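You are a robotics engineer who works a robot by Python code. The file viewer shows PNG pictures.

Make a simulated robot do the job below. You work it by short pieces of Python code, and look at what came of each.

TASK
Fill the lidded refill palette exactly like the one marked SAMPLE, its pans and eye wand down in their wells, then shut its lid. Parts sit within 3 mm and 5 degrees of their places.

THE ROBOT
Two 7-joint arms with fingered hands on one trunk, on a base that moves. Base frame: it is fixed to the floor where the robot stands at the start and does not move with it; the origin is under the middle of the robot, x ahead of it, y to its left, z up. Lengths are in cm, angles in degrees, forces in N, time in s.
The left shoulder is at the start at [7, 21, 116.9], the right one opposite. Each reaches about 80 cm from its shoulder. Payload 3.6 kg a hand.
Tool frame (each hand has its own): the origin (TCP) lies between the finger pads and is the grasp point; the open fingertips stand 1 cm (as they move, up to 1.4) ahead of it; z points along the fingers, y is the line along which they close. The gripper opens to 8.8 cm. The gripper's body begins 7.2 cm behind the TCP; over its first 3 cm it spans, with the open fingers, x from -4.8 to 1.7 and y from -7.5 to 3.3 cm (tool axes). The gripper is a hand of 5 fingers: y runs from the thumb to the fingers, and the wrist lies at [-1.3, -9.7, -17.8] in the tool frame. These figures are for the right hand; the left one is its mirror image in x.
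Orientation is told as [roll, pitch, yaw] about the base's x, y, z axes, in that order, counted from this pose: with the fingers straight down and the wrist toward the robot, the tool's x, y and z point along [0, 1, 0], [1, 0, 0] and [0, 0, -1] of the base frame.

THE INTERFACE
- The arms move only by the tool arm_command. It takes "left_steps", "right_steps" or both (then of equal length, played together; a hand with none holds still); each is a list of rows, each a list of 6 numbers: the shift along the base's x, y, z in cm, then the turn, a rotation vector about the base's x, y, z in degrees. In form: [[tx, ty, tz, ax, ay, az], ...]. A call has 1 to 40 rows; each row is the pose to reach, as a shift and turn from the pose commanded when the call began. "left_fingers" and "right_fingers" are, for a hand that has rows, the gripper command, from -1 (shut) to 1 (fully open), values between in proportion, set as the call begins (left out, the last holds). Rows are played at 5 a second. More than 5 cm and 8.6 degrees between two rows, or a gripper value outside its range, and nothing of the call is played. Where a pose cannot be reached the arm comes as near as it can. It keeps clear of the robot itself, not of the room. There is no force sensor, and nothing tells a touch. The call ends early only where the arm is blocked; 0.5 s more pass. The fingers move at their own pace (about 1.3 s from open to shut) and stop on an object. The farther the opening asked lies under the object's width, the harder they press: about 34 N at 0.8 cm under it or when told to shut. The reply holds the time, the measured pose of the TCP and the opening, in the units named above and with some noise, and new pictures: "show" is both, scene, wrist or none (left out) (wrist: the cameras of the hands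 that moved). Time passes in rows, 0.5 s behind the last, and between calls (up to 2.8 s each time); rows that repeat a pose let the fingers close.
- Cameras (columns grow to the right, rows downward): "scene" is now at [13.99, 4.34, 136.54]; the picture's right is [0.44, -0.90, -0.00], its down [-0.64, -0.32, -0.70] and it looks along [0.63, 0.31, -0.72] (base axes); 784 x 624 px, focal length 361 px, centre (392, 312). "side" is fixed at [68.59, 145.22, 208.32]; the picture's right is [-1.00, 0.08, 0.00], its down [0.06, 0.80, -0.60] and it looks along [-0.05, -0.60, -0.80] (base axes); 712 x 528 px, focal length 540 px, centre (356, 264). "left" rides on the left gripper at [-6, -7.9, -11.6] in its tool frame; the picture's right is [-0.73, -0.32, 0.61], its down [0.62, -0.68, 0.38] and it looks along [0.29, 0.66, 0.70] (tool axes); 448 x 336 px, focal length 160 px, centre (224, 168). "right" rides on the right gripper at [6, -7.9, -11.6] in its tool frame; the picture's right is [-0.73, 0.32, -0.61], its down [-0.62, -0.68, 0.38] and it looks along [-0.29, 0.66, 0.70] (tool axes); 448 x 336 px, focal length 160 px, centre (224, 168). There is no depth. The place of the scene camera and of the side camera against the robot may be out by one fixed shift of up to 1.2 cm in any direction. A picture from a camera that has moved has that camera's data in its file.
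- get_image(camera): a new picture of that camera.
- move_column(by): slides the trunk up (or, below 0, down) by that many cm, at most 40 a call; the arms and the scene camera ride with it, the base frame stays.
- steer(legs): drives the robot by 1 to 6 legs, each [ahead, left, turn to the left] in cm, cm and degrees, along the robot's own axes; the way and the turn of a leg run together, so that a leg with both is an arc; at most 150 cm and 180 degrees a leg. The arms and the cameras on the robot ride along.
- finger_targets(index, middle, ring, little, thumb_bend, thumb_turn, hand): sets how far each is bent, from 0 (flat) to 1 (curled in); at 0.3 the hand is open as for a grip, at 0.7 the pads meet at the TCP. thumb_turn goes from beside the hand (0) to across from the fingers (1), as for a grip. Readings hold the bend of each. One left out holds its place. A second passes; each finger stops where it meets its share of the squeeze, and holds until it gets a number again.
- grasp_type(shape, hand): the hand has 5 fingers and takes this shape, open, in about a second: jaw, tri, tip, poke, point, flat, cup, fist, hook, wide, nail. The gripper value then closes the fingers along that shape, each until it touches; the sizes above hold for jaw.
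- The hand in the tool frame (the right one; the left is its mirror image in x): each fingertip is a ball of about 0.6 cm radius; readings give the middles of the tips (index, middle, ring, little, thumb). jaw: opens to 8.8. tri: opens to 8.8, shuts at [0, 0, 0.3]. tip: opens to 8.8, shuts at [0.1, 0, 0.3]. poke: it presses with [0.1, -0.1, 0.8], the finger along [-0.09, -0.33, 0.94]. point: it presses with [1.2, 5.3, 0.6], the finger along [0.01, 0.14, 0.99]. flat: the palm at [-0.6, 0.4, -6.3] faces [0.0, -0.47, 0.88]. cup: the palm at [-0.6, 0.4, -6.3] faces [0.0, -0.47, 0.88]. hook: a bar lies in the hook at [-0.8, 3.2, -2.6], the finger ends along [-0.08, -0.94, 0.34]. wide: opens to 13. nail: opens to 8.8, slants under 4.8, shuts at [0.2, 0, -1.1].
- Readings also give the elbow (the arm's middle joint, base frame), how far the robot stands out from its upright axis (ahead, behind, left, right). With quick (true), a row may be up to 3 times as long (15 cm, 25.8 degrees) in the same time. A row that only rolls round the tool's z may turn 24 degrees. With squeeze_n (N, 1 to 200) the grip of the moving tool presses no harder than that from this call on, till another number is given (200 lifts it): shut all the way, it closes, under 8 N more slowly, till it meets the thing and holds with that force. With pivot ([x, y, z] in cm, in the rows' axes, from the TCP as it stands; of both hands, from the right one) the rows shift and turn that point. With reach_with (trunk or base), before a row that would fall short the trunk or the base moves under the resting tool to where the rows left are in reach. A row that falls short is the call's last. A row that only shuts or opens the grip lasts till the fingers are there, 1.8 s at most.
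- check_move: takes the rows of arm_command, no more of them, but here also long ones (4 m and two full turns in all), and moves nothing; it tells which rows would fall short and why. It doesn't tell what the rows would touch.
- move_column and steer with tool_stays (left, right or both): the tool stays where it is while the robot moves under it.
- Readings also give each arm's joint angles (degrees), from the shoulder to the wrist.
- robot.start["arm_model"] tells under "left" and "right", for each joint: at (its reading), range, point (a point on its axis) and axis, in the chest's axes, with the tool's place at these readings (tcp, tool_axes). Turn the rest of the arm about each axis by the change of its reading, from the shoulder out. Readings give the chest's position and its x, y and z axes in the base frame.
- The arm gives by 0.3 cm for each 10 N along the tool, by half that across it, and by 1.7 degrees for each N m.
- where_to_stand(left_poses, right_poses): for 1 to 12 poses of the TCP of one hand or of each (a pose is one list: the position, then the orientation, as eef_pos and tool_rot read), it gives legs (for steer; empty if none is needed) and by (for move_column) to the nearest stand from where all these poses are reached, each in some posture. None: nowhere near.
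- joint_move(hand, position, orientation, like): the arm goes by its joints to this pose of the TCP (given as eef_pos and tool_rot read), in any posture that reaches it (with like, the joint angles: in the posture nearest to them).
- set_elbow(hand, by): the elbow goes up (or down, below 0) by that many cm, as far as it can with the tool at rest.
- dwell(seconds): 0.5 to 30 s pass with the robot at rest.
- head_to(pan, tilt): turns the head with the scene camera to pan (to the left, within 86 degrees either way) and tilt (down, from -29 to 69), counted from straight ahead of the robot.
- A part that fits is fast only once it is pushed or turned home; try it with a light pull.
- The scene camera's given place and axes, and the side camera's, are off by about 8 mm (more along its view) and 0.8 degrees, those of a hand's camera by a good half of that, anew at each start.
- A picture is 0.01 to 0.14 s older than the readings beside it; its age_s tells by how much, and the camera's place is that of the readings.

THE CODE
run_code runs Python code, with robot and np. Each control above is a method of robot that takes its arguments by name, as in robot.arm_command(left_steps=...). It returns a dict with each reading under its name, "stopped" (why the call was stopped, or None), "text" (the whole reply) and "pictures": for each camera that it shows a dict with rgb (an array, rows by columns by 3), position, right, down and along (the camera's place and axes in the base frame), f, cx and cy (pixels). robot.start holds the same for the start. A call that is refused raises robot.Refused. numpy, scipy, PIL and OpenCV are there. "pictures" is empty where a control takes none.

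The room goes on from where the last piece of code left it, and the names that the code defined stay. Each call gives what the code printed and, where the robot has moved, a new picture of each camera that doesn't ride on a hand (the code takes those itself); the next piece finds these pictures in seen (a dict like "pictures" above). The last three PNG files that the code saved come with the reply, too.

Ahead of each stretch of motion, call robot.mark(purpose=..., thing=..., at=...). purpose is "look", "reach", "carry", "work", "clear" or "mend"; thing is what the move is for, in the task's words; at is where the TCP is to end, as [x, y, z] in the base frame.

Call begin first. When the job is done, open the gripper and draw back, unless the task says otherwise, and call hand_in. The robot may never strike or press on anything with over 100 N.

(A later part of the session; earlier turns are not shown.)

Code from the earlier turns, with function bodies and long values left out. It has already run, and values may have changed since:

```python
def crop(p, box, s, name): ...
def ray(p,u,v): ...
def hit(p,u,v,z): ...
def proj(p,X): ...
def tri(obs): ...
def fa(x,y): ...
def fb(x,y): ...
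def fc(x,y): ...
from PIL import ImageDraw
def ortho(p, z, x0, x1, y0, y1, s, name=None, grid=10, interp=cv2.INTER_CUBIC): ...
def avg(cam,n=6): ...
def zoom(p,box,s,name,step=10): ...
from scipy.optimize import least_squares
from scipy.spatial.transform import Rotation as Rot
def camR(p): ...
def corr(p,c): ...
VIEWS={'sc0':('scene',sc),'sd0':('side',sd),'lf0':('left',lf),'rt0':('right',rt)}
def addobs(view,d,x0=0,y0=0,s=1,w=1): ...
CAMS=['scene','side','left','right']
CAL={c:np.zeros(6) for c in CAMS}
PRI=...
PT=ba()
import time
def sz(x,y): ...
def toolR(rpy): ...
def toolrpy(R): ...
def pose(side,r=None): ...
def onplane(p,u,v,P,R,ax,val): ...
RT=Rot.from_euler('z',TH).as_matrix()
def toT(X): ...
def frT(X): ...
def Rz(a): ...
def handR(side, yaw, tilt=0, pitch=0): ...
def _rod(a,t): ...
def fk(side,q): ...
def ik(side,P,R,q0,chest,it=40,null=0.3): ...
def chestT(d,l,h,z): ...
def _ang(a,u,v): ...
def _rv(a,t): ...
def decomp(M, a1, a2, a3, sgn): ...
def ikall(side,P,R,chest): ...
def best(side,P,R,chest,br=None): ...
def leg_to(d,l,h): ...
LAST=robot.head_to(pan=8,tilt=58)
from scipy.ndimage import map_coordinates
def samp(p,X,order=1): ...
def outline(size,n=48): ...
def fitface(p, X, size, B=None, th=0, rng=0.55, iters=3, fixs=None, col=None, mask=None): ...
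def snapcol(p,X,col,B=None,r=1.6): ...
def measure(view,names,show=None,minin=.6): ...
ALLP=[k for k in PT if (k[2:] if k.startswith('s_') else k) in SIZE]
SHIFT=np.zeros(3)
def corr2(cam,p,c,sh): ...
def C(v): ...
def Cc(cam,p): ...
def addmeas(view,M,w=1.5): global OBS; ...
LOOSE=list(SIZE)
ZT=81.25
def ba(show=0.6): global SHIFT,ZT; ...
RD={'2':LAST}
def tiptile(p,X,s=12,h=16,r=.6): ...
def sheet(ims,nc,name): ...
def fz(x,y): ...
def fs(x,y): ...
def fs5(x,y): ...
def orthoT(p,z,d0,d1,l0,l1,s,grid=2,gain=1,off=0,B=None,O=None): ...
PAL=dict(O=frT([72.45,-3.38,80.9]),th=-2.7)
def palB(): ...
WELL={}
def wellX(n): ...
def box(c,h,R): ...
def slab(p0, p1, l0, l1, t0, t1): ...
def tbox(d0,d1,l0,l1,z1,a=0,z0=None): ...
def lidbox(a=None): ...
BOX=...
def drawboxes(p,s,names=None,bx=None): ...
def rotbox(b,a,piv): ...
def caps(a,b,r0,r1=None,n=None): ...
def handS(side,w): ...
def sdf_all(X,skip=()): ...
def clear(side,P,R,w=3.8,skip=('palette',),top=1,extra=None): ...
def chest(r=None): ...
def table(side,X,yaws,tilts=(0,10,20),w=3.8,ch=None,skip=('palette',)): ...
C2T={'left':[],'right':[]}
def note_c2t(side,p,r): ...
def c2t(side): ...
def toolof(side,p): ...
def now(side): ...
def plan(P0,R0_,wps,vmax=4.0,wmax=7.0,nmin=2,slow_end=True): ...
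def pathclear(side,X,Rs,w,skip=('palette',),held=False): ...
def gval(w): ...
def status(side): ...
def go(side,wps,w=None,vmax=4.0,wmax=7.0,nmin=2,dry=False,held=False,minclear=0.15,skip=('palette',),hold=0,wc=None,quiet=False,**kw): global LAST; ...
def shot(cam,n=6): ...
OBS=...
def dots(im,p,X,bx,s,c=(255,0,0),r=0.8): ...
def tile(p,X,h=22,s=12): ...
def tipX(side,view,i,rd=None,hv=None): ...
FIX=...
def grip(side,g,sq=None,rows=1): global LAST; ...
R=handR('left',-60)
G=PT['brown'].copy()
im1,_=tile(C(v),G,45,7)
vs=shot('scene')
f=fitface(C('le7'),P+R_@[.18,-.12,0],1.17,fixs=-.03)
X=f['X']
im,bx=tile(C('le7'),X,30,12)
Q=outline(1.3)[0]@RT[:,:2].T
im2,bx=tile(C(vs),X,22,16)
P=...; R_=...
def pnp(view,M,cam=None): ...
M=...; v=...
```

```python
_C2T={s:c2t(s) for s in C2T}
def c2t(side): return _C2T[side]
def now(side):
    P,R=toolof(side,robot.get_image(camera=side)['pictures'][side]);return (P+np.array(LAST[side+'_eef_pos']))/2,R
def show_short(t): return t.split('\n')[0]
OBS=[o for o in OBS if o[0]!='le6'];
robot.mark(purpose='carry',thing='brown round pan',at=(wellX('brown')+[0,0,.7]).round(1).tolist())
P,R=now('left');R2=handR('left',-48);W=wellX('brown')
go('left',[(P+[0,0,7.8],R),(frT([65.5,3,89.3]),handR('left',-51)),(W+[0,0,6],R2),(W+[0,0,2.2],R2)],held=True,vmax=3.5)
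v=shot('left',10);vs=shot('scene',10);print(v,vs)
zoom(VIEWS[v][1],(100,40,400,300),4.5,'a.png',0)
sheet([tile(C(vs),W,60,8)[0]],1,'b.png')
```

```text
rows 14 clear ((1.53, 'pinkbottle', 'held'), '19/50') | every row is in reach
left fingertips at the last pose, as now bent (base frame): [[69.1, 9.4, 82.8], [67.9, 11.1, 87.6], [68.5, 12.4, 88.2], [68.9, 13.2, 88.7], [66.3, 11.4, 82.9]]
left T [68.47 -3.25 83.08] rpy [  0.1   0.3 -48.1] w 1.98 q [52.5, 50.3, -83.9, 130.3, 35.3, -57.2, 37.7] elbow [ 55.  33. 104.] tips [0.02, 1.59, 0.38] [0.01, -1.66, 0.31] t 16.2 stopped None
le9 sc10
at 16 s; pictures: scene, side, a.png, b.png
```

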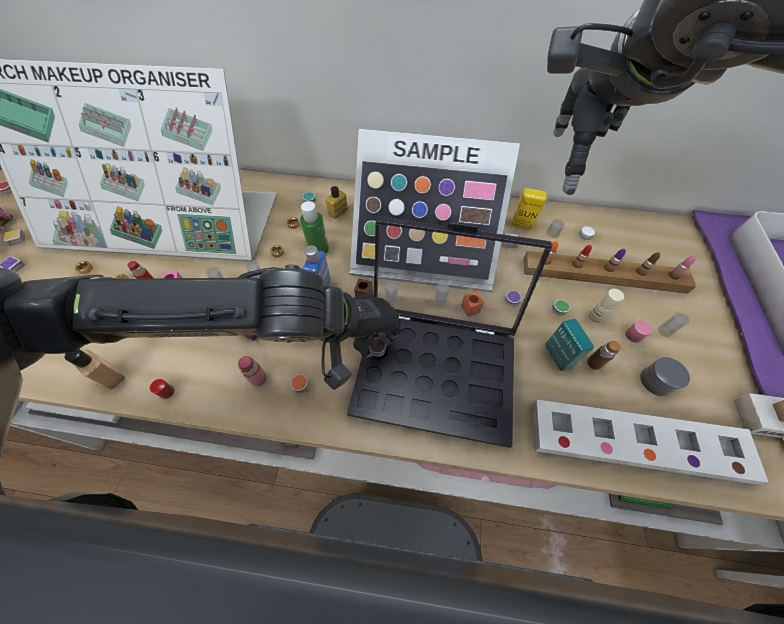

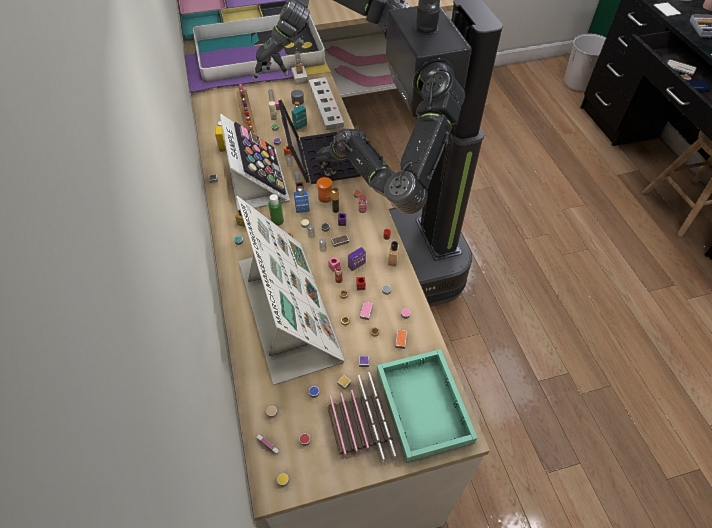

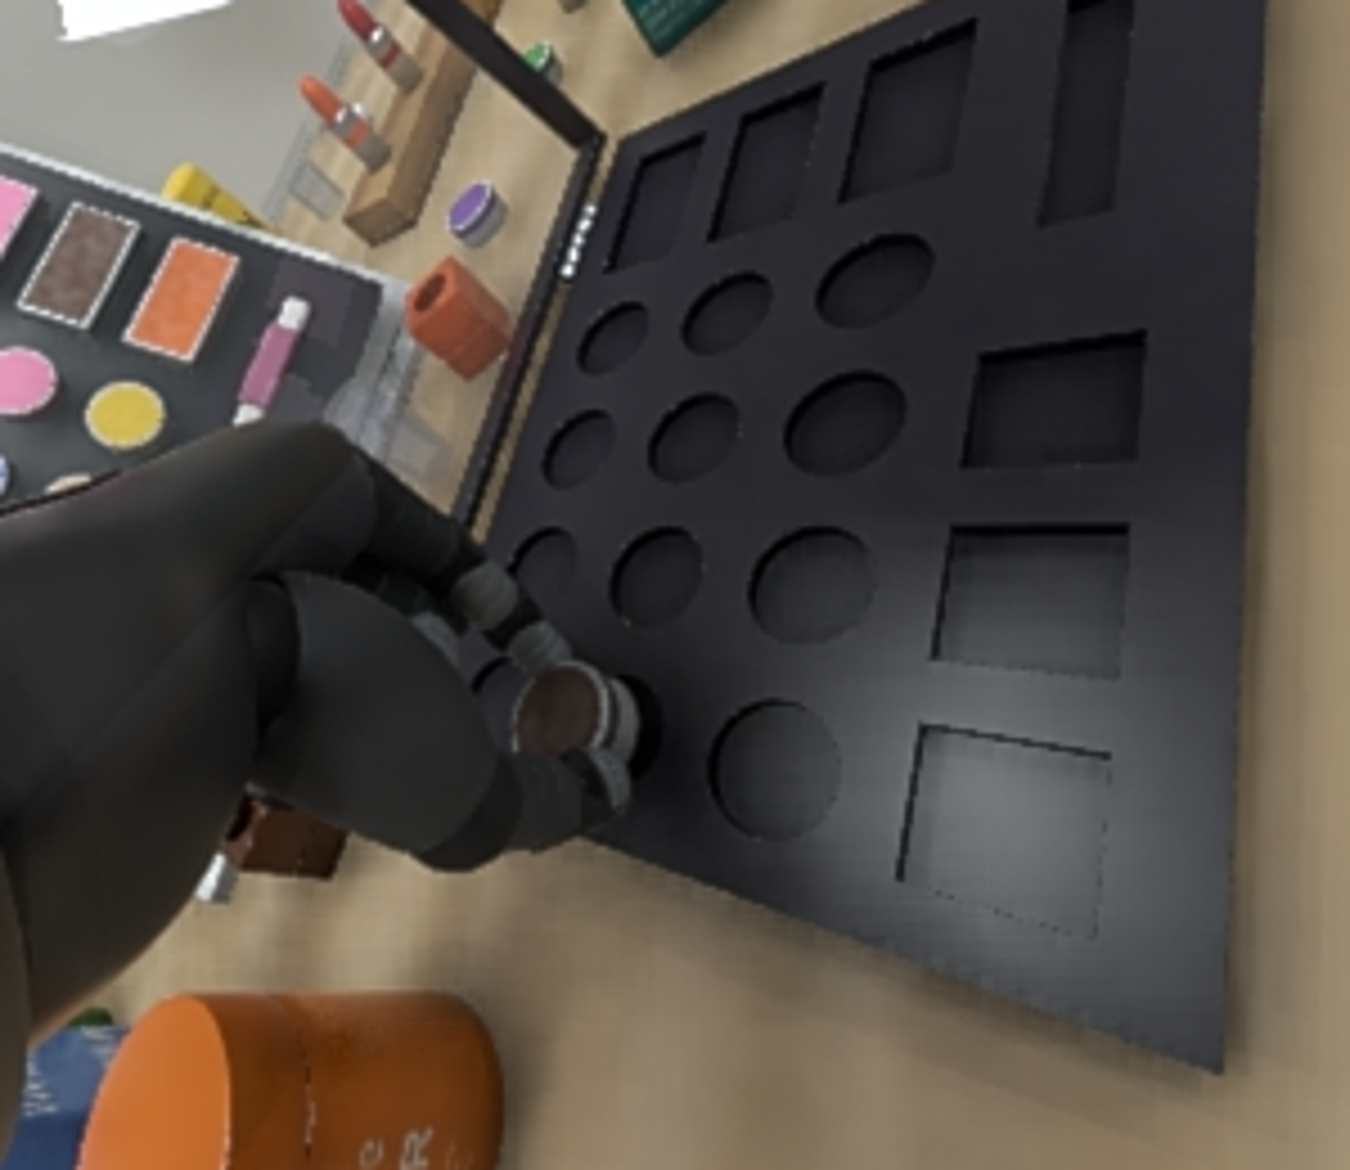

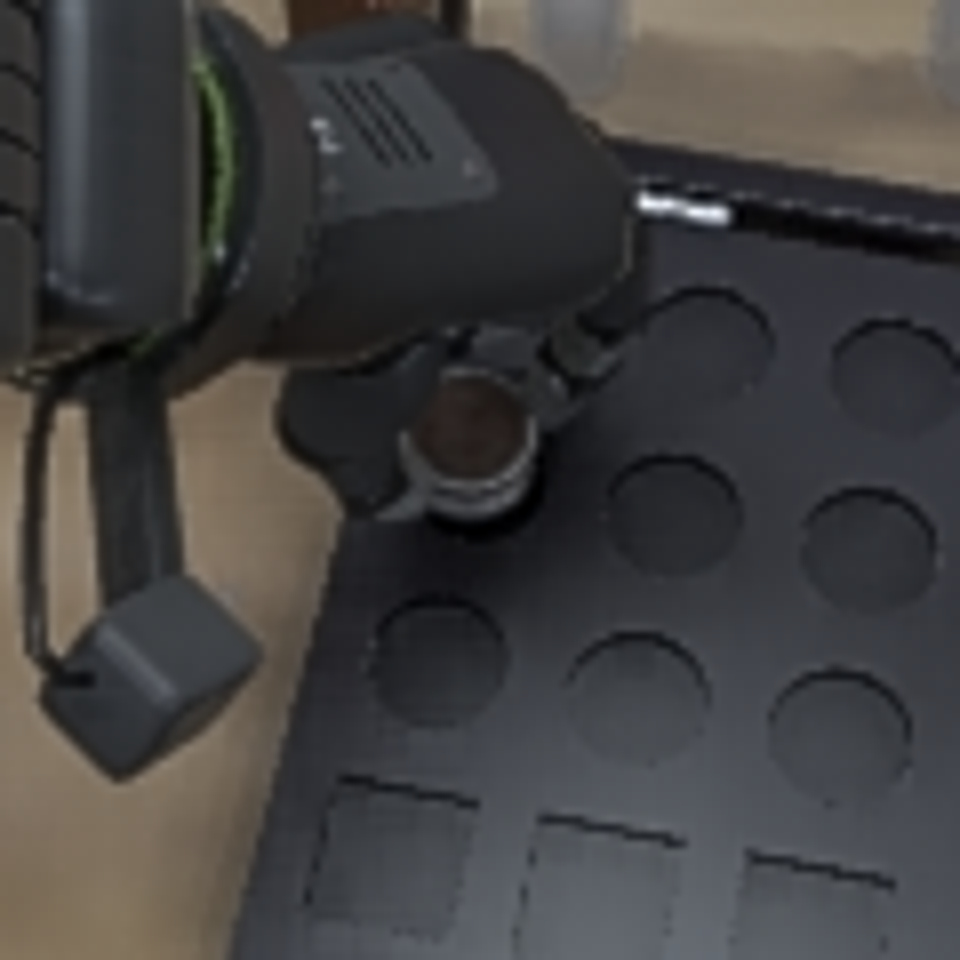

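```python
from scipy.ndimage import gaussian_filter,spline_filter
GEO=dict(r=1.37,sq=1.37,rc=2.57,wl=3.4,ww=.67,x0=-14.4,x1=2.75,y0=-21.1,y1=2.3,t=.8)
DONE={}
def wsize(n,G=None):
    G=G or GEO
    return (G['sq'],G['sq']) if n in('gold','charsq','silver') else (G['sq'],G['rc']) if n in('rpink','rbrown','rorange') else (G['ww'],G['wl']) if n=='wand' else G['r']
def palmodel(cl,G=None):
    # cl: camera place in palette axes. returns points, outward normals, kind
    G=G or GEO;X=[];N=[];K=[]
    for n,c in WELL.items():
        if n in DONE: continue
        Q,Nn=outline(wsize(n,GEO),36);Q=Q+Nn*((np.abs(Nn)@np.array(wsize(n,G))-np.abs(Nn)@np.array(wsize(n,GEO)))[:,None] if not np.isscalar(wsize(n)) else G['r']-GEO['r'])
        X.append(np.c_[Q+c[:2],np.zeros(len(Q))]);N.append(Nn);K+=[n]*len(Q)
    for key,ax,sg in(('x0',0,-1),('y0',1,-1),('y1',1,1)):
        t=np.arange(-20.8,2.1,.25) if ax==0 else np.arange(-14.1,2.4,.25);Q=np.zeros((len(t),3));Q[:,ax]=G[key];Q[:,1-ax]=t
        if (cl[ax]-GEO[key])*sg>0: Q[:,2]=-G['t']
        Nn=np.zeros((len(t),2));Nn[:,ax]=sg;X.append(Q);N.append(Nn);K+=[key]*len(t)
    return np.vstack(X),np.vstack(N),np.array(K)
def occluded(p,X,sph,pad=.15):
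    o=np.array(p['position']);d=X-o;L=np.linalg.norm(d,axis=1);d=d/L[:,None];c=sph[:,:3]-o;t=d@c.T
    dist2=(c**2).sum(1)[None]-t**2
    return ((dist2<(sph[:,3]+pad)**2)&(t>0.5)&(t<L[:,None]+.3)).any(1)
def bodyspheres(r,own=None,held=None):
    out=[]
    for s in('left','right'):
        P,R=pose(s,r);S,nm=handS(s,r[s+'_width'])
        if s==own: S=S[[n not in('cam','wrist') for n in nm]]
        out.append(np.c_[S[:,:3]@R.T+P,S[:,3]])
        if s!=own: out.append(caps(P+R@handS(s,3)[0][nm.index('wrist'),:3],r[s+'_elbow'],5))
    if held is not None: out.append(held)
    for n,X in DONE.items():
        hl=1.2 if n in('rpink','rbrown','rorange') else 2.7 if n=='wand' else 0
        out.append(caps(wellX(n)+palB()@[0,-hl-.01,.2],wellX(n)+palB()@[0,hl,.2],1.5 if n!='wand' else .9))
    return np.vstack(out)
def findedges(g,U,Nu,rng,sign=1):
    ts=np.arange(-rng-.5,rng+.51,.25);S=U[:,None,:]+Nu[:,None,:]*ts[None,:,None]-.5
    I=map_coordinates(g,[S[...,1],S[...,0]],order=3,prefilter=False,mode='nearest');D=sign*(I[:,2:]-I[:,:-2])*2;k=D[:,1:-1].argmax(1)+1;i=np.arange(len(U))
    a,b,c=D[i,k-1],D[i,k],D[i,k+1];den=a-2*b+c;off=np.where(den<0,.5*(a-c)/np.minimum(den,-1e-9),0)
    ok=(b>=a)&(b>=c);return ts[k+1]+np.clip(off,-1,1)*.25,b*ok
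def grey(p,sg=.5): return spline_filter(gaussian_filter(p['rgb'].astype(float).mean(-1),sg))
def imnormal(p,X,N3):
    T=np.cross([0,0,1.],N3);U=proj(p,X);t=proj(p,X+T*.05)-U;n=np.c_[t[:,1],-t[:,0]];n/=np.linalg.norm(n,axis=1)[:,None]
    return U,n*np.sign(((proj(p,X+N3*.05)-U)*n).sum(1))[:,None]
def nudge(p,c,piv=None):
    q=dict(p);Rd=Rot.from_rotvec(np.radians(c[3:6])).as_matrix();o=np.array(p['position'],float);piv=o if piv is None else piv
    q['position']=piv+Rd@(o-piv)+c[:3]
    for k in('right','down','along'): q[k]=Rd@p[k]
    return q
EDG={}
def locpal(view,held=None,show=None,rngs=(4,2.5,1.5,1.2),sr=.1,c0=None,st=.3):
    cam=VIEWS[view][0];p0=C(view);g=grey(p0);B=palB();c=np.zeros(6) if c0 is None else c0.copy();H,W=g.shape
    Xl,Nl,K=palmodel((p0['position']-PAL['O'])@B);X=Xl@B.T+PAL['O'];N3=Nl@B[:,:2].T
    vis=~occluded(p0,X,bodyspheres(RD[view],cam,held))&((X-p0['position'])@p0['along']>3)
    vd=X-p0['position'];vd/=np.linalg.norm(vd,axis=1)[:,None];far=(vd*N3).sum(1);outer=np.isin(K,['x0','y0','y1'])
    for rng in rngs:
        p=nudge(p0,c);U,n=imnormal(p,X,N3);ok=vis&(U>4).all(1)&(U<[W-4,H-4]).all(1)
        e,s=findedges(g,U,n,rng);ok&=s>np.where(outer,12,1.5)
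        w=np.where(outer,.7,np.minimum(1,s/6)*np.where(far>.15,1,.6));Ue=U+n*e[:,None]
        f=lambda c:np.r_[(((proj(nudge(p0,c),X[ok])-Ue[ok])*n[ok]).sum(1)*w[ok])/.25,c[:3]/st*3,c[3:]/sr*3]
        c=least_squares(f,c,loss='cauchy',f_scale=1.5 if rng<3 else 4,x_scale=.1).x
    p=nudge(p0,c);res=((proj(p,X)-Ue)*n).sum(1);EDG[view]=dict(U=Ue,n=n,w=w,ok=ok&(np.abs(res)<.9),K=K,far=far,res=res,done=dict(DONE),cl=(p0['position']-PAL['O'])@B)
    if show:
        b=np.r_[U[ok].min(0)-10,U[ok].max(0)+10].astype(int).clip(0,[W,H,W,H]);s=min(1300/(b[2]-b[0]),1100/(b[3]-b[1]))
        im=zoom((255*(p['rgb']/255.)**.6),tuple(b),s,None,0);dots(im,p,X[ok],b,s,(255,0,0),.8);D=ImageDraw.Draw(im)
        for x,y in (Ue[ok]-b[:2])*s: D.point((x,y),fill=(0,255,0))
        im.save(show)
    return p,c,int(EDG[view]['ok'].sum()),float(np.median(np.abs(res[ok])))
PAL['O']=frT([72.45,-3.38,81.05])
def heldsph(side,r=None,hl=0):
    P,R=pose(side,r);return caps(P+R@[-hl-.01,0,.4],P+R@[hl,0,.4],1.55)
for vv,fn in((v,'a.png'),(vs,'b.png')):
    p,c,n,e=locpal(vv,heldsph('left'),fn);print(vv,toT(c[:3]).round(2),c[3:].round(2),n,round(e,2))
    E=EDG[vv];print({k:round(float(np.median(E['res'][E['ok']&(E['K']==k)])),2) for k in set(E['K']) if (E['ok']&(E['K']==k)).sum()>3})
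```

```text
le9 [ 0.15  0.14 -0.07] [-0.04 -0.23  0.03] 896 0.22
{np.str_('green'): 0.1, np.str_('teal'): 0.27, np.str_('brown'): 0.38, np.str_('wand'): 0.33, np.str_('x0'): -0.34, np.str_('orange'): 0.18, np.str_('silver'): 0.22, np.str_('rbrown'): 0.07, np.str_('y0'): 0.06, np.str_('pink'): 0.25, np.str_('white'): 0.25, np.str_('blue'): 0.28, np.str_('rpink'): 0.13, np.str_('yellow'): 0.31, np.str_('gold'): -0.23, np.str_('tan'): 0.27, np.str_('rorange'): 0.16, np.str_('red'): 0.13, np.str_('purple'): 0.26, np.str_('charsq'): 0.0}
sc10 [-0.06  0.   -0.32] [-0.05 -0.27  0.15] 927 0.21
{np.str_('green'): -0.04, np.str_('teal'): -0.02, np.str_('brown'): 0.09, np.str_('wand'): -0.06, np.str_('x0'): -0.34, np.str_('y1'): -0.81, np.str_('orange'): 0.1, np.str_('silver'): -0.26, np.str_('rbrown'): 0.04, np.str_('y0'): 0.23, np.str_('pink'): 0.14, np.str_('white'): 0.05, np.str_('blue'): 0.01, np.str_('rpink'): 0.01, np.str_('yellow'): -0.03, np.str_('gold'): -0.24, np.str_('tan'): -0.06, np.str_('rorange'): -0.07, np.str_('red'): -0.05, np.str_('purple'): 0.09, np.str_('charsq'): -0.2}
at 16 s; pictures: a.png, b.png
```

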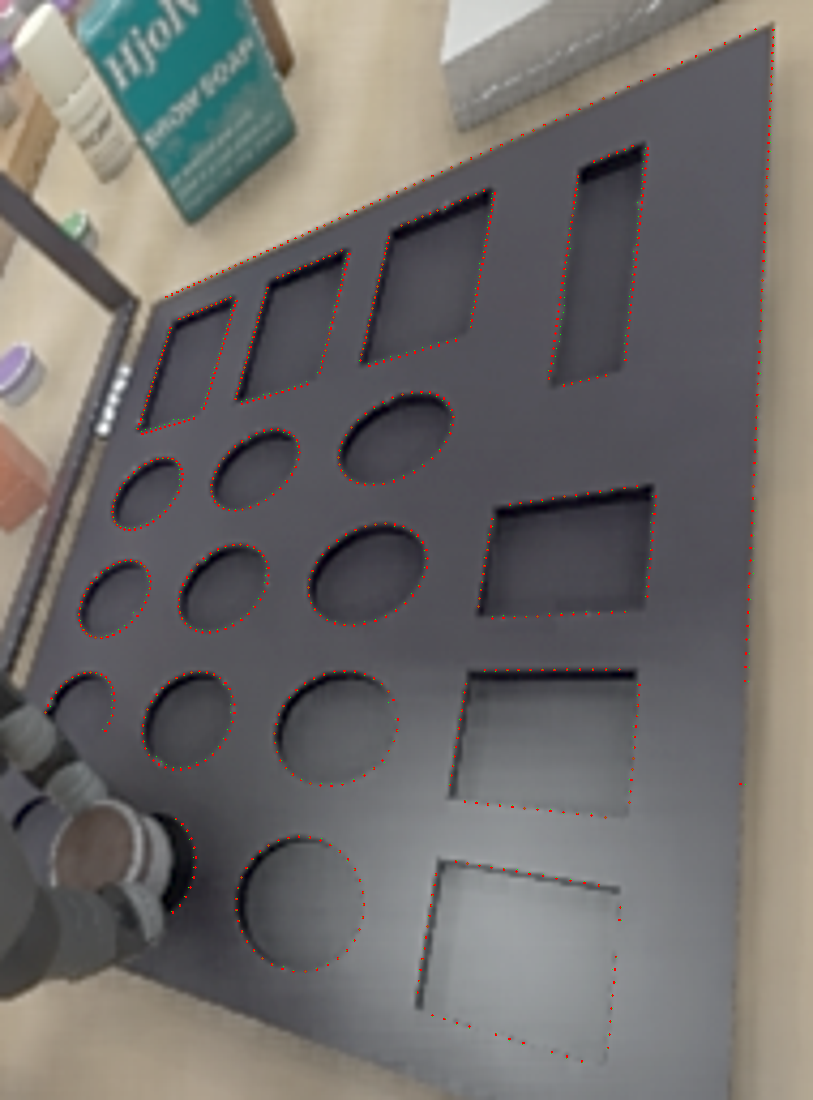

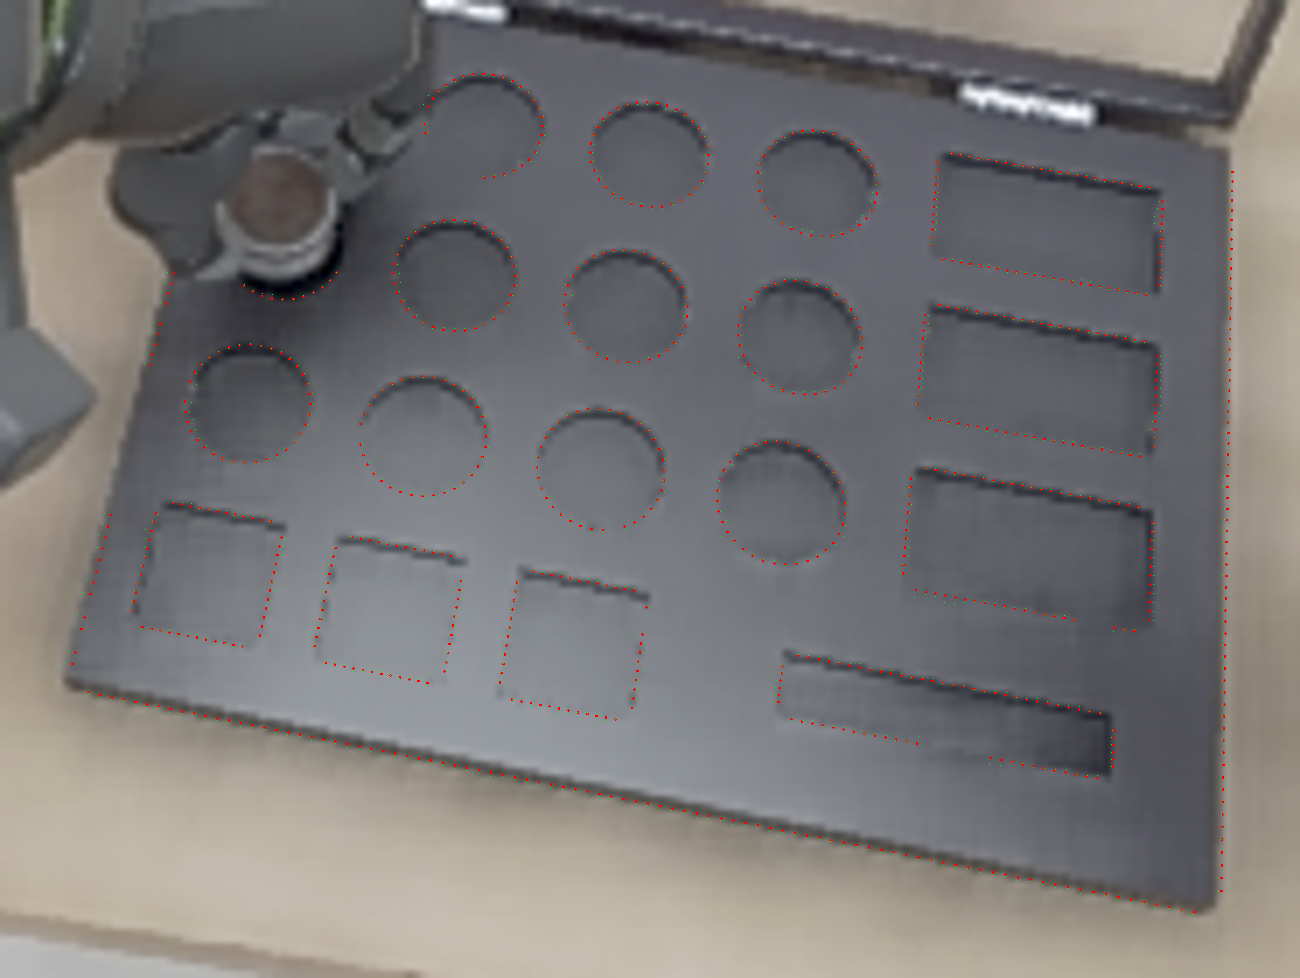

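```python
for k in('sc0','lf0','rt0','sd0'): RD[k]=robot.start
for k in('sc2','lf2','rt2','sd2'): RD[k]=RD['2']
NUI={}
def Cn(v): return nudge(C(v),NUI.get(v,np.zeros(6)))
def edgeweights(view):
    E=EDG[view];p=C(view);B=palB();old=dict(DONE);DONE.clear();DONE.update(E['done']);Xl,Nl,K=palmodel(E['cl']);DONE.clear();DONE.update(old)
    X=Xl@B.T+PAL['O'];wd=-((proj(p,X-[0,0,.5])-proj(p,X))*E['n']).sum(1)
    return E['w']*np.where(np.isin(K,['x0','y0','y1'])|(wd<-.3)|(wd>2.2),1,.35)
GK=['r','sq','rc','wl','ww','x0','y0','y1','t']
def ba2(eviews,show=.7):
    global SHIFT,ZT
    names=sorted({o[1] for o in OBS if sum(q[1]==o[1] for q in OBS)>1 or o[1] in LOOSE})
    X0=[PT[n] for n in names];ix={n:i for i,n in enumerate(names)};li=[ix[n] for n in LOOSE if n in ix]
    byv={v:[o for o in OBS if o[0]==v and o[1] in ix] for v in VIEWS};byv={v:o for v,o in byv.items() if o}
    pre={v:([ix[o[1]] for o in os_],np.array([o[2:4] for o in os_]),np.array([o[4] for o in os_])[:,None]) for v,os_ in byv.items()}
    vs_=sorted(set(byv)|set(eviews));ed={};old=dict(DONE)
    for v in eviews:
        E=EDG[v];DONE.clear();DONE.update(E['done']);Xl,Nl,K=palmodel(E['cl']);ok=E['ok'].copy();ok[1::2]=False
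        Jg=np.stack([palmodel(E['cl'],{**GEO,k:GEO[k]+1})[0]-Xl for k in GK]+[np.outer(np.isin(K,['rpink','rbrown','rorange']),[0,1,0]),np.outer(K=='wand',[0,1,0]),np.outer(K=='wand',[1,0,0])],-1)
        DONE.clear();DONE.update(old);ed[v]=(Xl[ok],Jg[ok],E['U'][ok],E['n'][ok],edgeweights(v)[ok])
    nv=len(vs_);o1=44;o2=o1+6*nv
    def f(x):
        Cx={c:x[6*i:6*i+6] for i,c in enumerate(CAMS)};X=x[o2:].reshape(-1,3);r=[];base={v:corr2(*VIEWS[v],Cx[VIEWS[v][0]],x[24:27]) for v in set(vs_)|{q[0] for q in FIX}};B=RT@Rz(x[31])
        for i,v in enumerate(vs_):
            c=x[o1+6*i:o1+6*i+6];p=nudge(base[v],c);r.append(c/np.array([.1,.1,.1,.06,.06,.06]))
            if v in pre: I,U,W=pre[v];r.append(((proj(p,X[I])-U)*W/0.3).ravel())
            if v in ed: Xl,Jg,U,n,w=ed[v];r.append(((proj(p,(Xl+Jg@x[32:44])@B.T+x[28:31])-U)*n).sum(1)*w/.5)
        for v,Xk,u_,v_,w in FIX: r.append((proj(base[v],Xk)-[u_,v_])*w/.3*(.5 if v[:2]=='sc' else 1))
        r.append((X[li,2]-x[27])/.02);r.append(x[24:27]/.6);r.append(x[32:44]/.2)
        for c in CAMS: r.append(Cx[c]/np.array(PRI[c]))
        return np.concatenate(r)
    s=least_squares(f,np.concatenate([CAL[c] for c in CAMS]+[SHIFT,[ZT],PAL['O'],[PAL['th']],np.zeros(12)]+[NUI.get(v,np.zeros(6)) for v in vs_]+X0),loss='soft_l1',max_nfev=25,x_scale='jac')
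    x=s.x;sd_=np.sqrt(np.diag(np.linalg.inv(s.jac.T@s.jac)))
    for i,c in enumerate(CAMS): CAL[c]=x[6*i:6*i+6]; print(c,CAL[c].round(2),sd_[6*i:6*i+6].round(2))
    SHIFT=x[24:27];ZT=x[27];PAL['O']=x[28:31];PAL['th']=x[31]
    for k,d in zip(GK,x[32:41]): GEO[k]=float(GEO[k]+d)
    for n in('rpink','rbrown','rorange'): WELL[n]=WELL[n]+[0,x[41],0]
    WELL['wand']=WELL['wand']+[x[43],x[42],0]
    print('shift',SHIFT.round(2),'pan top',round(ZT,2),round(sd_[27],2),'pal',toT(PAL['O']).round(2),round(PAL['th'],2),{k:round(a,3) for k,a in GEO.items()},WELL['rpink'].round(2),WELL['wand'].round(2))
    for n,i in ix.items(): PT[n]=x[o2+3*i:o2+3+3*i]
    for i,v in enumerate(vs_):
        NUI[v]=x[o1+6*i:o1+6*i+6];os_=byv.get(v,[]);n=[np.linalg.norm(proj(Cn(v),PT[o[1]])-o[2:4]) for o in os_]
        print(v,NUI[v].round(2),len(n),'med',np.median(n).round(2) if n else '',[(o[1],round(float(a),1)) for o,a in zip(os_,n) if a>show])
    print('fix',[(v,(proj(C(v),Xk)-[u_,v_]).round(1).tolist()) for v,Xk,u_,v_,w in FIX])
addmeas('le6',measure('le6',ALLP,None,.8));addmeas('le9',measure('le9',[k for k in ALLP if k!='brown'],None,.8))
EV=['sc0','sc2','sc10','lf0','rt0','rt2','le4','le9']
t0=time.time()
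for it in range(2):
    for vv in EV: locpal(vv,heldsph('left') if vv in('le9','sc10') else None,rngs=(2.5,1.5,1.2) if vv not in('le9','rt2') else (4,2.5,1.5,1.2))
    ba2(EV)
print(time.time()-t0)
```

```text
scene [-0.14  0.41  1.41  0.06  0.39 -0.01] [0.48 0.4  0.44 0.09 0.09 0.09]
side [-0.13  0.05  0.41  0.51 -0.17 -0.31] [0.47 0.38 0.34 0.14 0.17 0.14]
left [ 0.13  0.03 -0.39 -0.06 -0.03 -0.23] [0.05 0.05 0.12 0.08 0.07 0.09]
right [ 0.33  0.07  0.22 -0.04 -0.13  0.26] [0.08 0.08 0.14 0.11 0.12 0.1 ]
shift [-0.18  0.18 -0.02] pan top 81.31 0.11 pal [72.41 -3.38 81.06] -2.9 {'r': 1.347, 'sq': 1.366, 'rc': 2.565, 'wl': 3.4, 'ww': 0.663, 'x0': -14.442, 'x1': 2.75, 'y0': -21.085, 'y1': 2.454, 't': 0.897} [  0.   -17.01   0.  ] [-11.69 -15.5    0.  ]
le4 [ 0.06  0.08  0.04 -0.01 -0.01  0.09] 16 med 0.07 []
le6 [-0.12 -0.18 -0.02  0.   -0.03 -0.16] 11 med 0.06 []
le9 [ 0.02  0.08  0.02  0.03 -0.02 -0.07] 8 med 0.05 []
lf0 [-0.05 -0.   -0.02 -0.03  0.05  0.02] 28 med 0.17 [('teal', 0.8), ('grey', 0.9)]
lf2 [ 0.03 -0.11 -0.05 -0.05 -0.01  0.04] 21 med 0.07 []
rt0 [-0.   -0.03  0.04 -0.    0.   -0.02] 18 med 0.19 [('s_teal', 0.7), ('purple', 0.8), ('lTR', 1.0)]
rt2 [-0.    0.02 -0.01  0.01 -0.    0.02] 19 med 0.08 []
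sc0 [ 0.02  0.04 -0.    0.01 -0.03  0.01] 35 med 0.12 [('green', 1.1)]
sc10 [ 0.01  0.   -0.03  0.    0.   -0.  ] 0 med  []
sc2 [ 0.    0.01  0.02 -0.    0.01 -0.  ] 29 med 0.09 []
sc5 [-0.01  0.    0.01  0.    0.   -0.  ] 24 med 0.07 []
sd0 [ 0. -0. -0. -0.  0.  0.] 36 med 0.27 [('s_silver', 0.8)]
fix [('le4', [-0.8, -0.2]), ('le4', [0.3, -0.1]), ('lf2', [0.1, 0.7]), ('lf2', [0.4, -1.1]), ('sc5', [0.1, 0.9]), ('sc5', [0.8, 0.8]), ('sc2', [-1.0, -0.7]), ('sc2', [1.0, 0.8]), ('sc2', [0.2, -1.0]), ('rt2', [0.0, 0.6]), ('rt2', [-0.2, -2.3])]
scene [-0.14  0.38  1.43  0.05  0.39 -0.01] [0.48 0.4  0.44 0.09 0.09 0.09]
side [-0.13  0.08  0.37  0.51 -0.17 -0.32] [0.47 0.39 0.34 0.14 0.17 0.14]
left [ 0.13  0.03 -0.38 -0.06 -0.03 -0.24] [0.05 0.05 0.12 0.08 0.07 0.09]
right [ 0.33  0.06  0.23 -0.05 -0.13  0.25] [0.08 0.08 0.14 0.11 0.12 0.1 ]
shift [-0.21  0.16 -0.02] pan top 81.3 0.11 pal [72.41 -3.38 81.05] -2.88 {'r': 1.346, 'sq': 1.366, 'rc': 2.566, 'wl': 3.401, 'ww': 0.665, 'x0': -14.444, 'x1': 2.75, 'y0': -21.088, 'y1': 2.475, 't': 0.893} [  0.   -17.01   0.  ] [-11.69 -15.49   0.  ]
le4 [ 0.05  0.09  0.03 -0.01 -0.01  0.09] 16 med 0.08 []
le6 [-0.13 -0.18 -0.02  0.   -0.03 -0.16] 11 med 0.06 []
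le9 [ 0.02  0.07  0.02  0.03 -0.03 -0.07] 8 med 0.04 []
lf0 [-0.06 -0.   -0.02 -0.03  0.05  0.02] 28 med 0.17 [('teal', 0.8), ('grey', 0.9)]
lf2 [ 0.03 -0.11 -0.05 -0.05 -0.01  0.04] 21 med 0.07 []
rt0 [ 0.   -0.02  0.04 -0.    0.01 -0.02] 18 med 0.19 [('s_teal', 0.7), ('purple', 0.8), ('lTR', 1.0)]
rt2 [ 0.    0.02 -0.01  0.01 -0.01  0.02] 19 med 0.08 []
sc0 [ 0.02  0.04  0.    0.01 -0.03  0.  ] 35 med 0.12 [('green', 1.1)]
sc10 [ 0.01  0.   -0.03 -0.    0.   -0.  ] 0 med  []
sc2 [ 0.    0.    0.02 -0.    0.01 -0.  ] 29 med 0.1 []
sc5 [-0.01  0.    0.01  0.    0.   -0.  ] 24 med 0.07 []
sd0 [ 0. -0. -0. -0.  0.  0.] 36 med 0.27 [('s_silver', 0.8)]
fix [('le4', [-0.8, -0.2]), ('le4', [0.3, -0.1]), ('lf2', [0.1, 0.7]), ('lf2', [0.4, -1.1]), ('sc5', [0.1, 0.9]), ('sc5', [0.8, 0.7]), ('sc2', [-1.0, -0.7]), ('sc2', [1.0, 0.8]), ('sc2', [0.2, -1.0]), ('rt2', [0.0, 0.6]), ('rt2', [-0.3, -2.2])]
13.887920379638672
at 16 s; pictures: none, as the robot has not moved
```

```python
ZTAB=ZT-1.12
BOX['lid']=lidbox();BOX['palette']=box(PAL['O']+palB()@[-5.85,-9.3,-.45],[8.6,11.8,.45],palB())
PH=1.1
def psize(n,k=0):
    return (1.3+k,1.3+k) if n in('gold','charsq','silver') else (1.3+k,2.5+k) if n in('rpink','rbrown','rorange') else 1.3+k
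def fingerspheres(side,p,r):
    P,R=pose(side,r);S,nm=handS(side,3.0);t=np.array(r[side+'_fingertips'])
    S=S[[n in('curled','palm','flange') for n in nm]]
    ix=caps(t[0],(.3*(1 if side=='right' else -1),t[0][1]+.75,-3),.52,.7);th=np.vstack([caps(t[4],(0,t[4][1]-.45,-1.3),.68,.85),caps((0,t[4][1]-.45,-1.3),(0,-2,-4.3),.85,1.1),caps((0,-2,-4.3),(0,-2.2,-7.5),1.2,1.7)])
    S=np.vstack([S,ix,th]);return np.c_[S[:,:3]@R.T+P,S[:,3]]
def fitpart(n,cams,X0,Rp0,sph,col=None,show=None,tiltsd=6,prior=None,gin=None,bottom=True):
    # cams: list of localised pictures; X0: middle of the top face; Rp0: part axes (z up)
    Q,N=outline(psize(n),60);Q3=np.c_[Q,np.zeros(len(Q))];N3=np.c_[N,np.zeros(len(N))];rnd=np.isscalar(psize(n));nc=len(cams)
    light=n in('white','cream','silver');g0=(-.02 if light else -.17) if gin is None else gin
    x=np.r_[np.zeros(6),[g0]*nc]
    def model(x,i):
        R=Rp0@Rot.from_rotvec(np.radians(x[3:6])).as_matrix();X=X0+x[:3]
        return X+(Q3+N3*x[6+i])@R.T,X+(Q3-[0,0,PH])@R.T,N3@R.T,X,R
    for rng in(3.0,2,1.3,1.0):
        obs=[]
        for i,p in enumerate(cams):
            T,Bt,Nw,X,R=model(x,i);sc_=p['f']/np.linalg.norm(X-p['position'])/10
            inner=X+(Q3*.45)@R.T;vi=~occluded(p,inner,sph,.1)
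            c=np.nanmedian(samp(p,inner[vi] if vi.sum()>5 else inner),0) if col is None else col[i]
            D=spline_filter(gaussian_filter(np.linalg.norm(p['rgb']-c,axis=-1).clip(0,110),.4))
            U,nn=imnormal(p,T,Nw);e,s=findedges(D,U,nn,max(1,rng*min(1,sc_)))
            ok=~occluded(p,T,sph,.05)&(s>5);obs.append((i,0,ok,U+nn*e[:,None],nn,np.minimum(1,s/12)))
            if bottom:
                U,nn=imnormal(p,Bt,Nw);e,s=findedges(grey(p),U,nn,max(1,rng*min(1,sc_)),-1);vd=Bt-p['position'];vd/=np.linalg.norm(vd,axis=1)[:,None]
                ok=~occluded(p,Bt,sph,.05)&(s>4)&((vd*Nw).sum(1)<-.12);obs.append((i,1,ok,U+nn*e[:,None],nn,.7*np.minimum(1,s/10)))
        def f(x):
            r=[(((proj(cams[i],model(x,i)[k][ok])-U[ok])*nn[ok]).sum(1)*w[ok])/.25 for i,k,ok,U,nn,w in obs]
            r+=[x[3:5]/tiltsd*2,[x[5]/(.1 if rnd else 10)],(x[6:]-g0)/.03,x[:3]/1.0]
            if prior is not None: r.append(prior(X0+x[:3]))
            return np.concatenate(r)
        s_=least_squares(f,x,loss='cauchy',f_scale=1.5 if rng<2.5 else 3,x_scale=np.r_[[.1]*3,[2]*3,[.1]*nc]);x=s_.x
    T,Bt,Nw,X,R=model(x,0)
    if show:
        ims=[]
        for i,p in enumerate(cams):
            h=int(p['f']/np.linalg.norm(X-p['position'])*(2.8 if rnd else 3.8));s=640/(2*h);q=dict(p);q['rgb']=(255*(p['rgb']/255.)**.7);im,bx=tile(q,X-[0,0,.6],h,s)
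            for j,k,ok,U,nn,w in obs:
                if j==i:
                    dots(im,p,model(x,i)[k][ok],bx,s,(255,0,0),1.2);D=ImageDraw.Draw(im)
                    for a,b in (U[ok]-bx[:2])*s: D.ellipse([a-1,b-1,a+1,b+1],fill=(0,255,0))
            if n in WELL: dots(im,p,wellX(n)+outline(wsize(n))[0]@palB()[:,:2].T,bx,s,(0,200,255),.8)
            ims.append(im)
        sheet(ims,len(ims),show)
    return dict(X=X,R=R,bot=X-R[:,2]*PH,tilt=np.degrees(np.arccos(R[2,2])),g=x[6:].round(2),n=[int(o[2].sum()) for o in obs],rms=float(np.median(np.abs(s_.fun)))*.25)
pl,cl_,_,_=locpal('le9',heldsph('left'));ps,cs_,_,_=locpal('sc10',heldsph('left'));print(cl_.round(2),cs_.round(2))
Pt,Rt=toolof('left',VIEWS['le9'][1]);Pt=Pt+cl_[:3]
sph=fingerspheres('left',pl,LAST)
F=fitpart('brown',[pl,ps],Pt+Rt@[.1,0,.1],palB(),sph,show='a.png')
print('bottom rel well',((F['bot']-wellX('brown'))@palB()).round(2),'normal',(F['R'][:,2]@palB()).round(3),'in hand',(Rt.T@(F['X']-Pt)).round(2),(Rt.T@F['R'][:,2]).round(3),F['tilt'],F['g'],F['n'],F['rms'])
for cams in([pl],[ps]):
    F1=fitpart('brown',cams,F['X'],palB(),sph);print(((F1['bot']-wellX('brown'))@palB()).round(2),(F1['R'][:,2]@palB()).round(3),F1['g'])
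```

```text
[ 0.    0.07  0.01  0.03 -0.08 -0.06] [-0.01  0.02 -0.08 -0.04 -0.03  0.03]
bottom rel well [0.09 0.16 0.81] normal [0.026 0.023 0.999] in hand [ 0.29 -0.01  0.07] [ 0.037 -0.003 -0.999] 2.023209020188813 [-0.14 -0.16] [27, 15, 33, 18] 0.11145949623174804
[-0.21  0.25  1.19] [ 0.019 -0.013  1.   ] [-0.17]
[-0.61  0.01  2.27] [ 0.047 -0.008  0.999] [-0.18]
at 16 s; pictures: a.png
```

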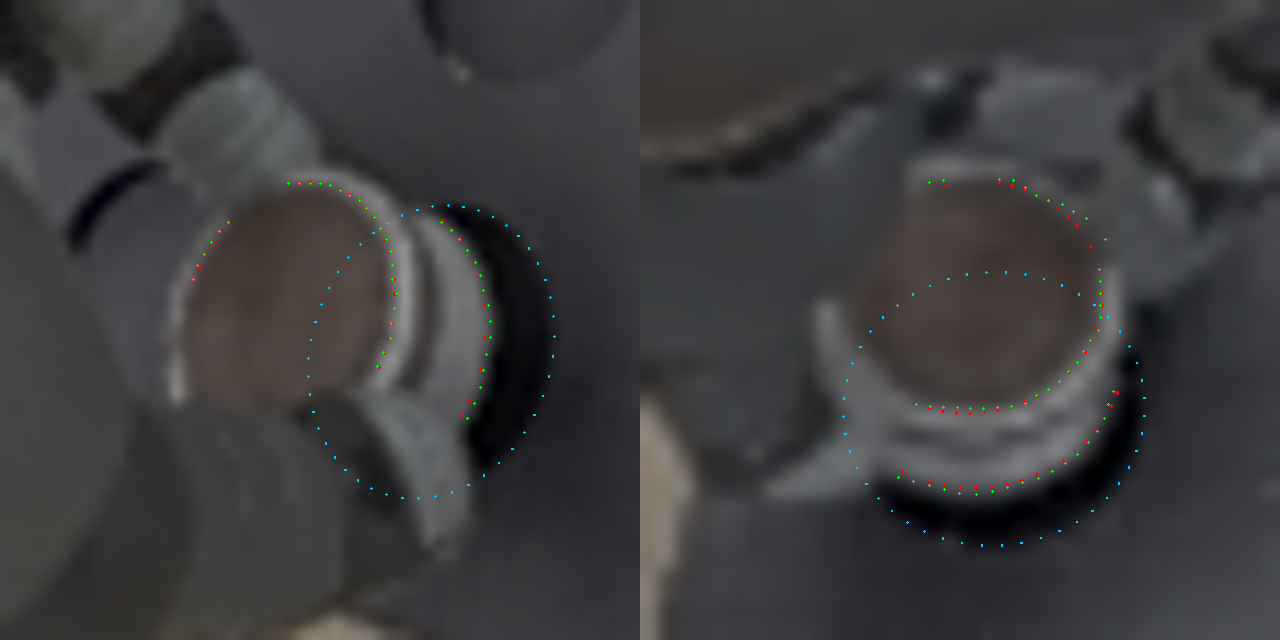

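```python
for vv in('le6','le7'):
    p=nudge(C(vv),NUI['le6']);Pt,Rt=toolof('left',VIEWS[vv][1]);Pt=Pt+NUI['le6'][:3]
    F1=fitpart('brown',[p],Pt+Rt@([0,.3,.1] if vv=='le6' else [.2,0,.1]),RT,fingerspheres('left',p,RD[vv]),prior=lambda X:[(X[2]-ZT)/.005],show='a.png' if vv=='le6' else 'b.png',bottom=False)
    print(vv,(Rt.T@(F1['X']-Pt)).round(2),(Rt.T@F1['R'][:,2]).round(3),F1['g'],Pt[2])
ims=[]
p=Cn('le6');im,bx=tile(p,PT['brown']-[0,0,.5],22,16);Q=outline(1.3)[0]@RT[:,:2].T
dots(im,p,PT['brown']+Q,bx,16);dots(im,p,PT['brown']+Q-[0,0,1.1],bx,16,(0,255,0));dots(im,p,PT['brown']+Q-[0,0,1.25],bx,16,(0,255,255));im.save('c.png')
```

```text
le6 [0.13 0.32 0.14] [-0.026 -0.013 -1.   ] [-0.14] 81.42948101367314
le7 [0.24 0.08 0.1 ] [-0.041 -0.018 -0.999] [-0.15] 81.39665810761034
at 16 s; pictures: a.png, b.png, c.png
```

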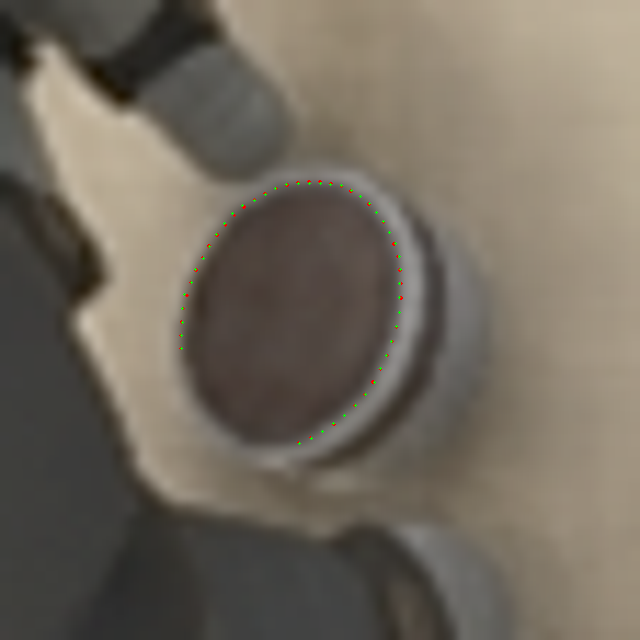

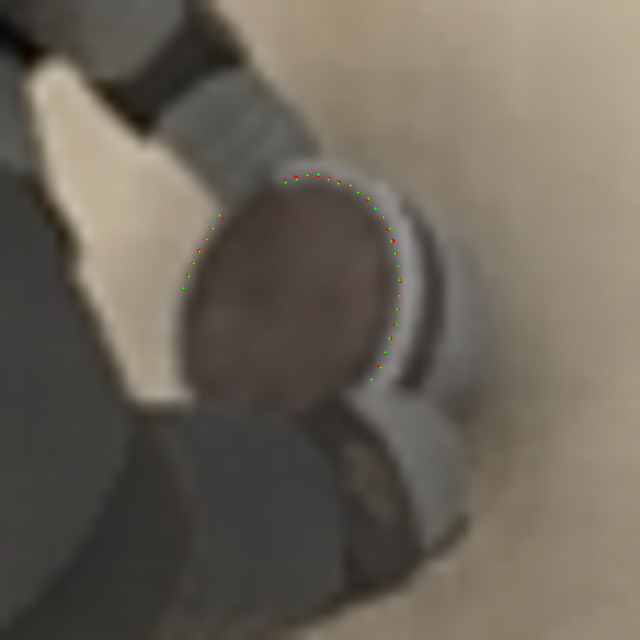

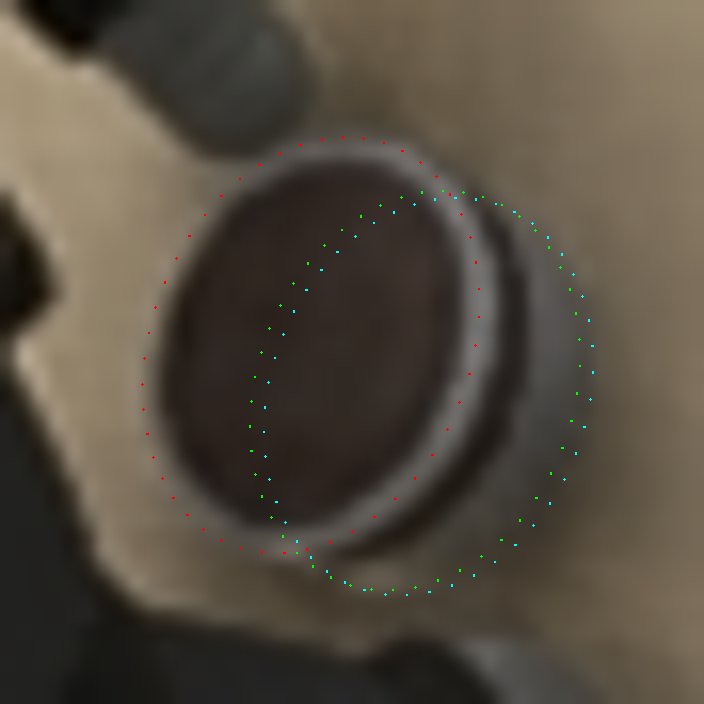

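```python
PH=1.2;ZTAB=ZT-1.18
LOC={}
def aim(side,n,zin=None,show='a.png',scene=True,X0=None,R0_=None,zsd=.06,yin=None,**kw):
    hl=1.2 if n in('rpink','rbrown','rorange') else 0
    v=shot(side,8);hs=heldsph(side,hl=hl);pl,c,ne,e=locpal(v,hs);NUI[v]=c;cams=[pl];msg=f'{v} c{c.round(2)} n{ne} e{e:.2f}'
    if scene:
        vs=shot('scene',8);ps,cs,ne,e=locpal(vs,hs,rngs=(2.5,1.5,1.2));NUI[vs]=cs;cams.append(ps);msg+=f' | {vs} c{cs[:3].round(2)} n{ne} e{e:.2f}'
    Pt,Rt=toolof(side,VIEWS[v][1]);Rd=Rot.from_rotvec(np.radians(c[3:])).as_matrix();o=C(v)['position'];Pt=o+Rd@(Pt-o)+c[:3];Rt=Rd@Rt
    Xh,Rh=HELD[side]
    def prior(X):
        h=Rt.T@(X-Pt);up=Rh[:,2];return [((h-Xh)@up)/zsd]+([] if yin is None else [(h[1]-yin)/.06])
    F=fitpart(n,cams,Pt+Rt@Xh,Rt@Rh,fingerspheres(side,pl,LAST),show=show,prior=prior,**kw)
    F['off']=(F['bot']-wellX(n))@palB();Rl=palB().T@F['R'];F['yaw']=np.degrees(np.arctan2(Rl[1,0],Rl[0,0]));F['hand']=(Rt.T@(F['X']-Pt),Rt.T@F['R']);F['tool']=(Pt,Rt)
    print(msg);print(' bottom-well',F['off'].round(2),'normal',Rl[:,2].round(3),'yaw',round(F['yaw'],1),'in hand',F['hand'][0].round(2),'was',Xh.round(2),'g',F['g'],F['n'],'rms',round(F['rms'],2),'tool rel well',((Pt-wellX(n))@palB()).round(2))
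    return F
def step(side,dP,drot=(0,0,0),n=2,w=None,hold=0,**kw):
    global LAST
    t=np.arange(1,n+1)/n;t=np.sin(t*np.pi/2) if n>1 else t
    rows=[(np.r_[dP,drot]*a).round(3).tolist() for a in t];rows+=rows[-1:]*hold
    a={side+'_steps':rows}
    if w is not None: a[side+'_fingers']=gval(w)
    LAST=robot.arm_command(**a,**kw);status(side)
Pt,Rt=toolof('left',VIEWS['le9'][1])
HELD={'left':(np.array([.27,.03,.1]),Rt.T@palB())}
F=aim('left','brown')
d=palB()@(np.array([0,0,.2])-F['off']);print('move',(d@palB()).round(2))
step('left',d,n=2,hold=1)
F2=aim('left','brown',show='b.png')
```

```text
le11 c[ 0.    0.07  0.01  0.03 -0.08 -0.06] n924 e0.13 | sc12 c[-0.01  0.02 -0.08] n933 e0.16
 bottom-well [0.13 0.18 0.69] normal [ 0.015 -0.001  1.   ] yaw -0.1 in hand [ 0.3  -0.01  0.1 ] was [0.27 0.03 0.1 ] g [-0.14 -0.16] [26, 14, 31, 18] rms 0.06 tool rel well [-0.06 -0.04  1.99]
move [-0.13 -0.18 -0.49]
left T [68.35 -3.26 82.66] rpy [  0.1   0.4 -48.1] w 2.02 q [51.8, 50.0, -84.1, 130.1, 34.4, -57.1, 38.0] elbow [ 55.  33. 104.] tips [-0.14, 1.57, 0.31] [0.01, -1.66, 0.31] t 17.0 stopped None
le13 c[-0.11 -0.11 -0.07 -0.01 -0.11  0.04] n906 e0.12 | sc14 c[-0.03  0.02 -0.07] n920 e0.15
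 bottom-well [-0.08  0.04  0.32] normal [-0.005  0.006  1.   ] yaw -0.0 in hand [ 0.26 -0.06  0.06] was [0.27 0.03 0.1 ] g [-0.16 -0.17] [29, 14, 33, 19] rms 0.08 tool rel well [-0.23 -0.18  1.58]
at 17 s; pictures: scene, side, a.png, b.png
```

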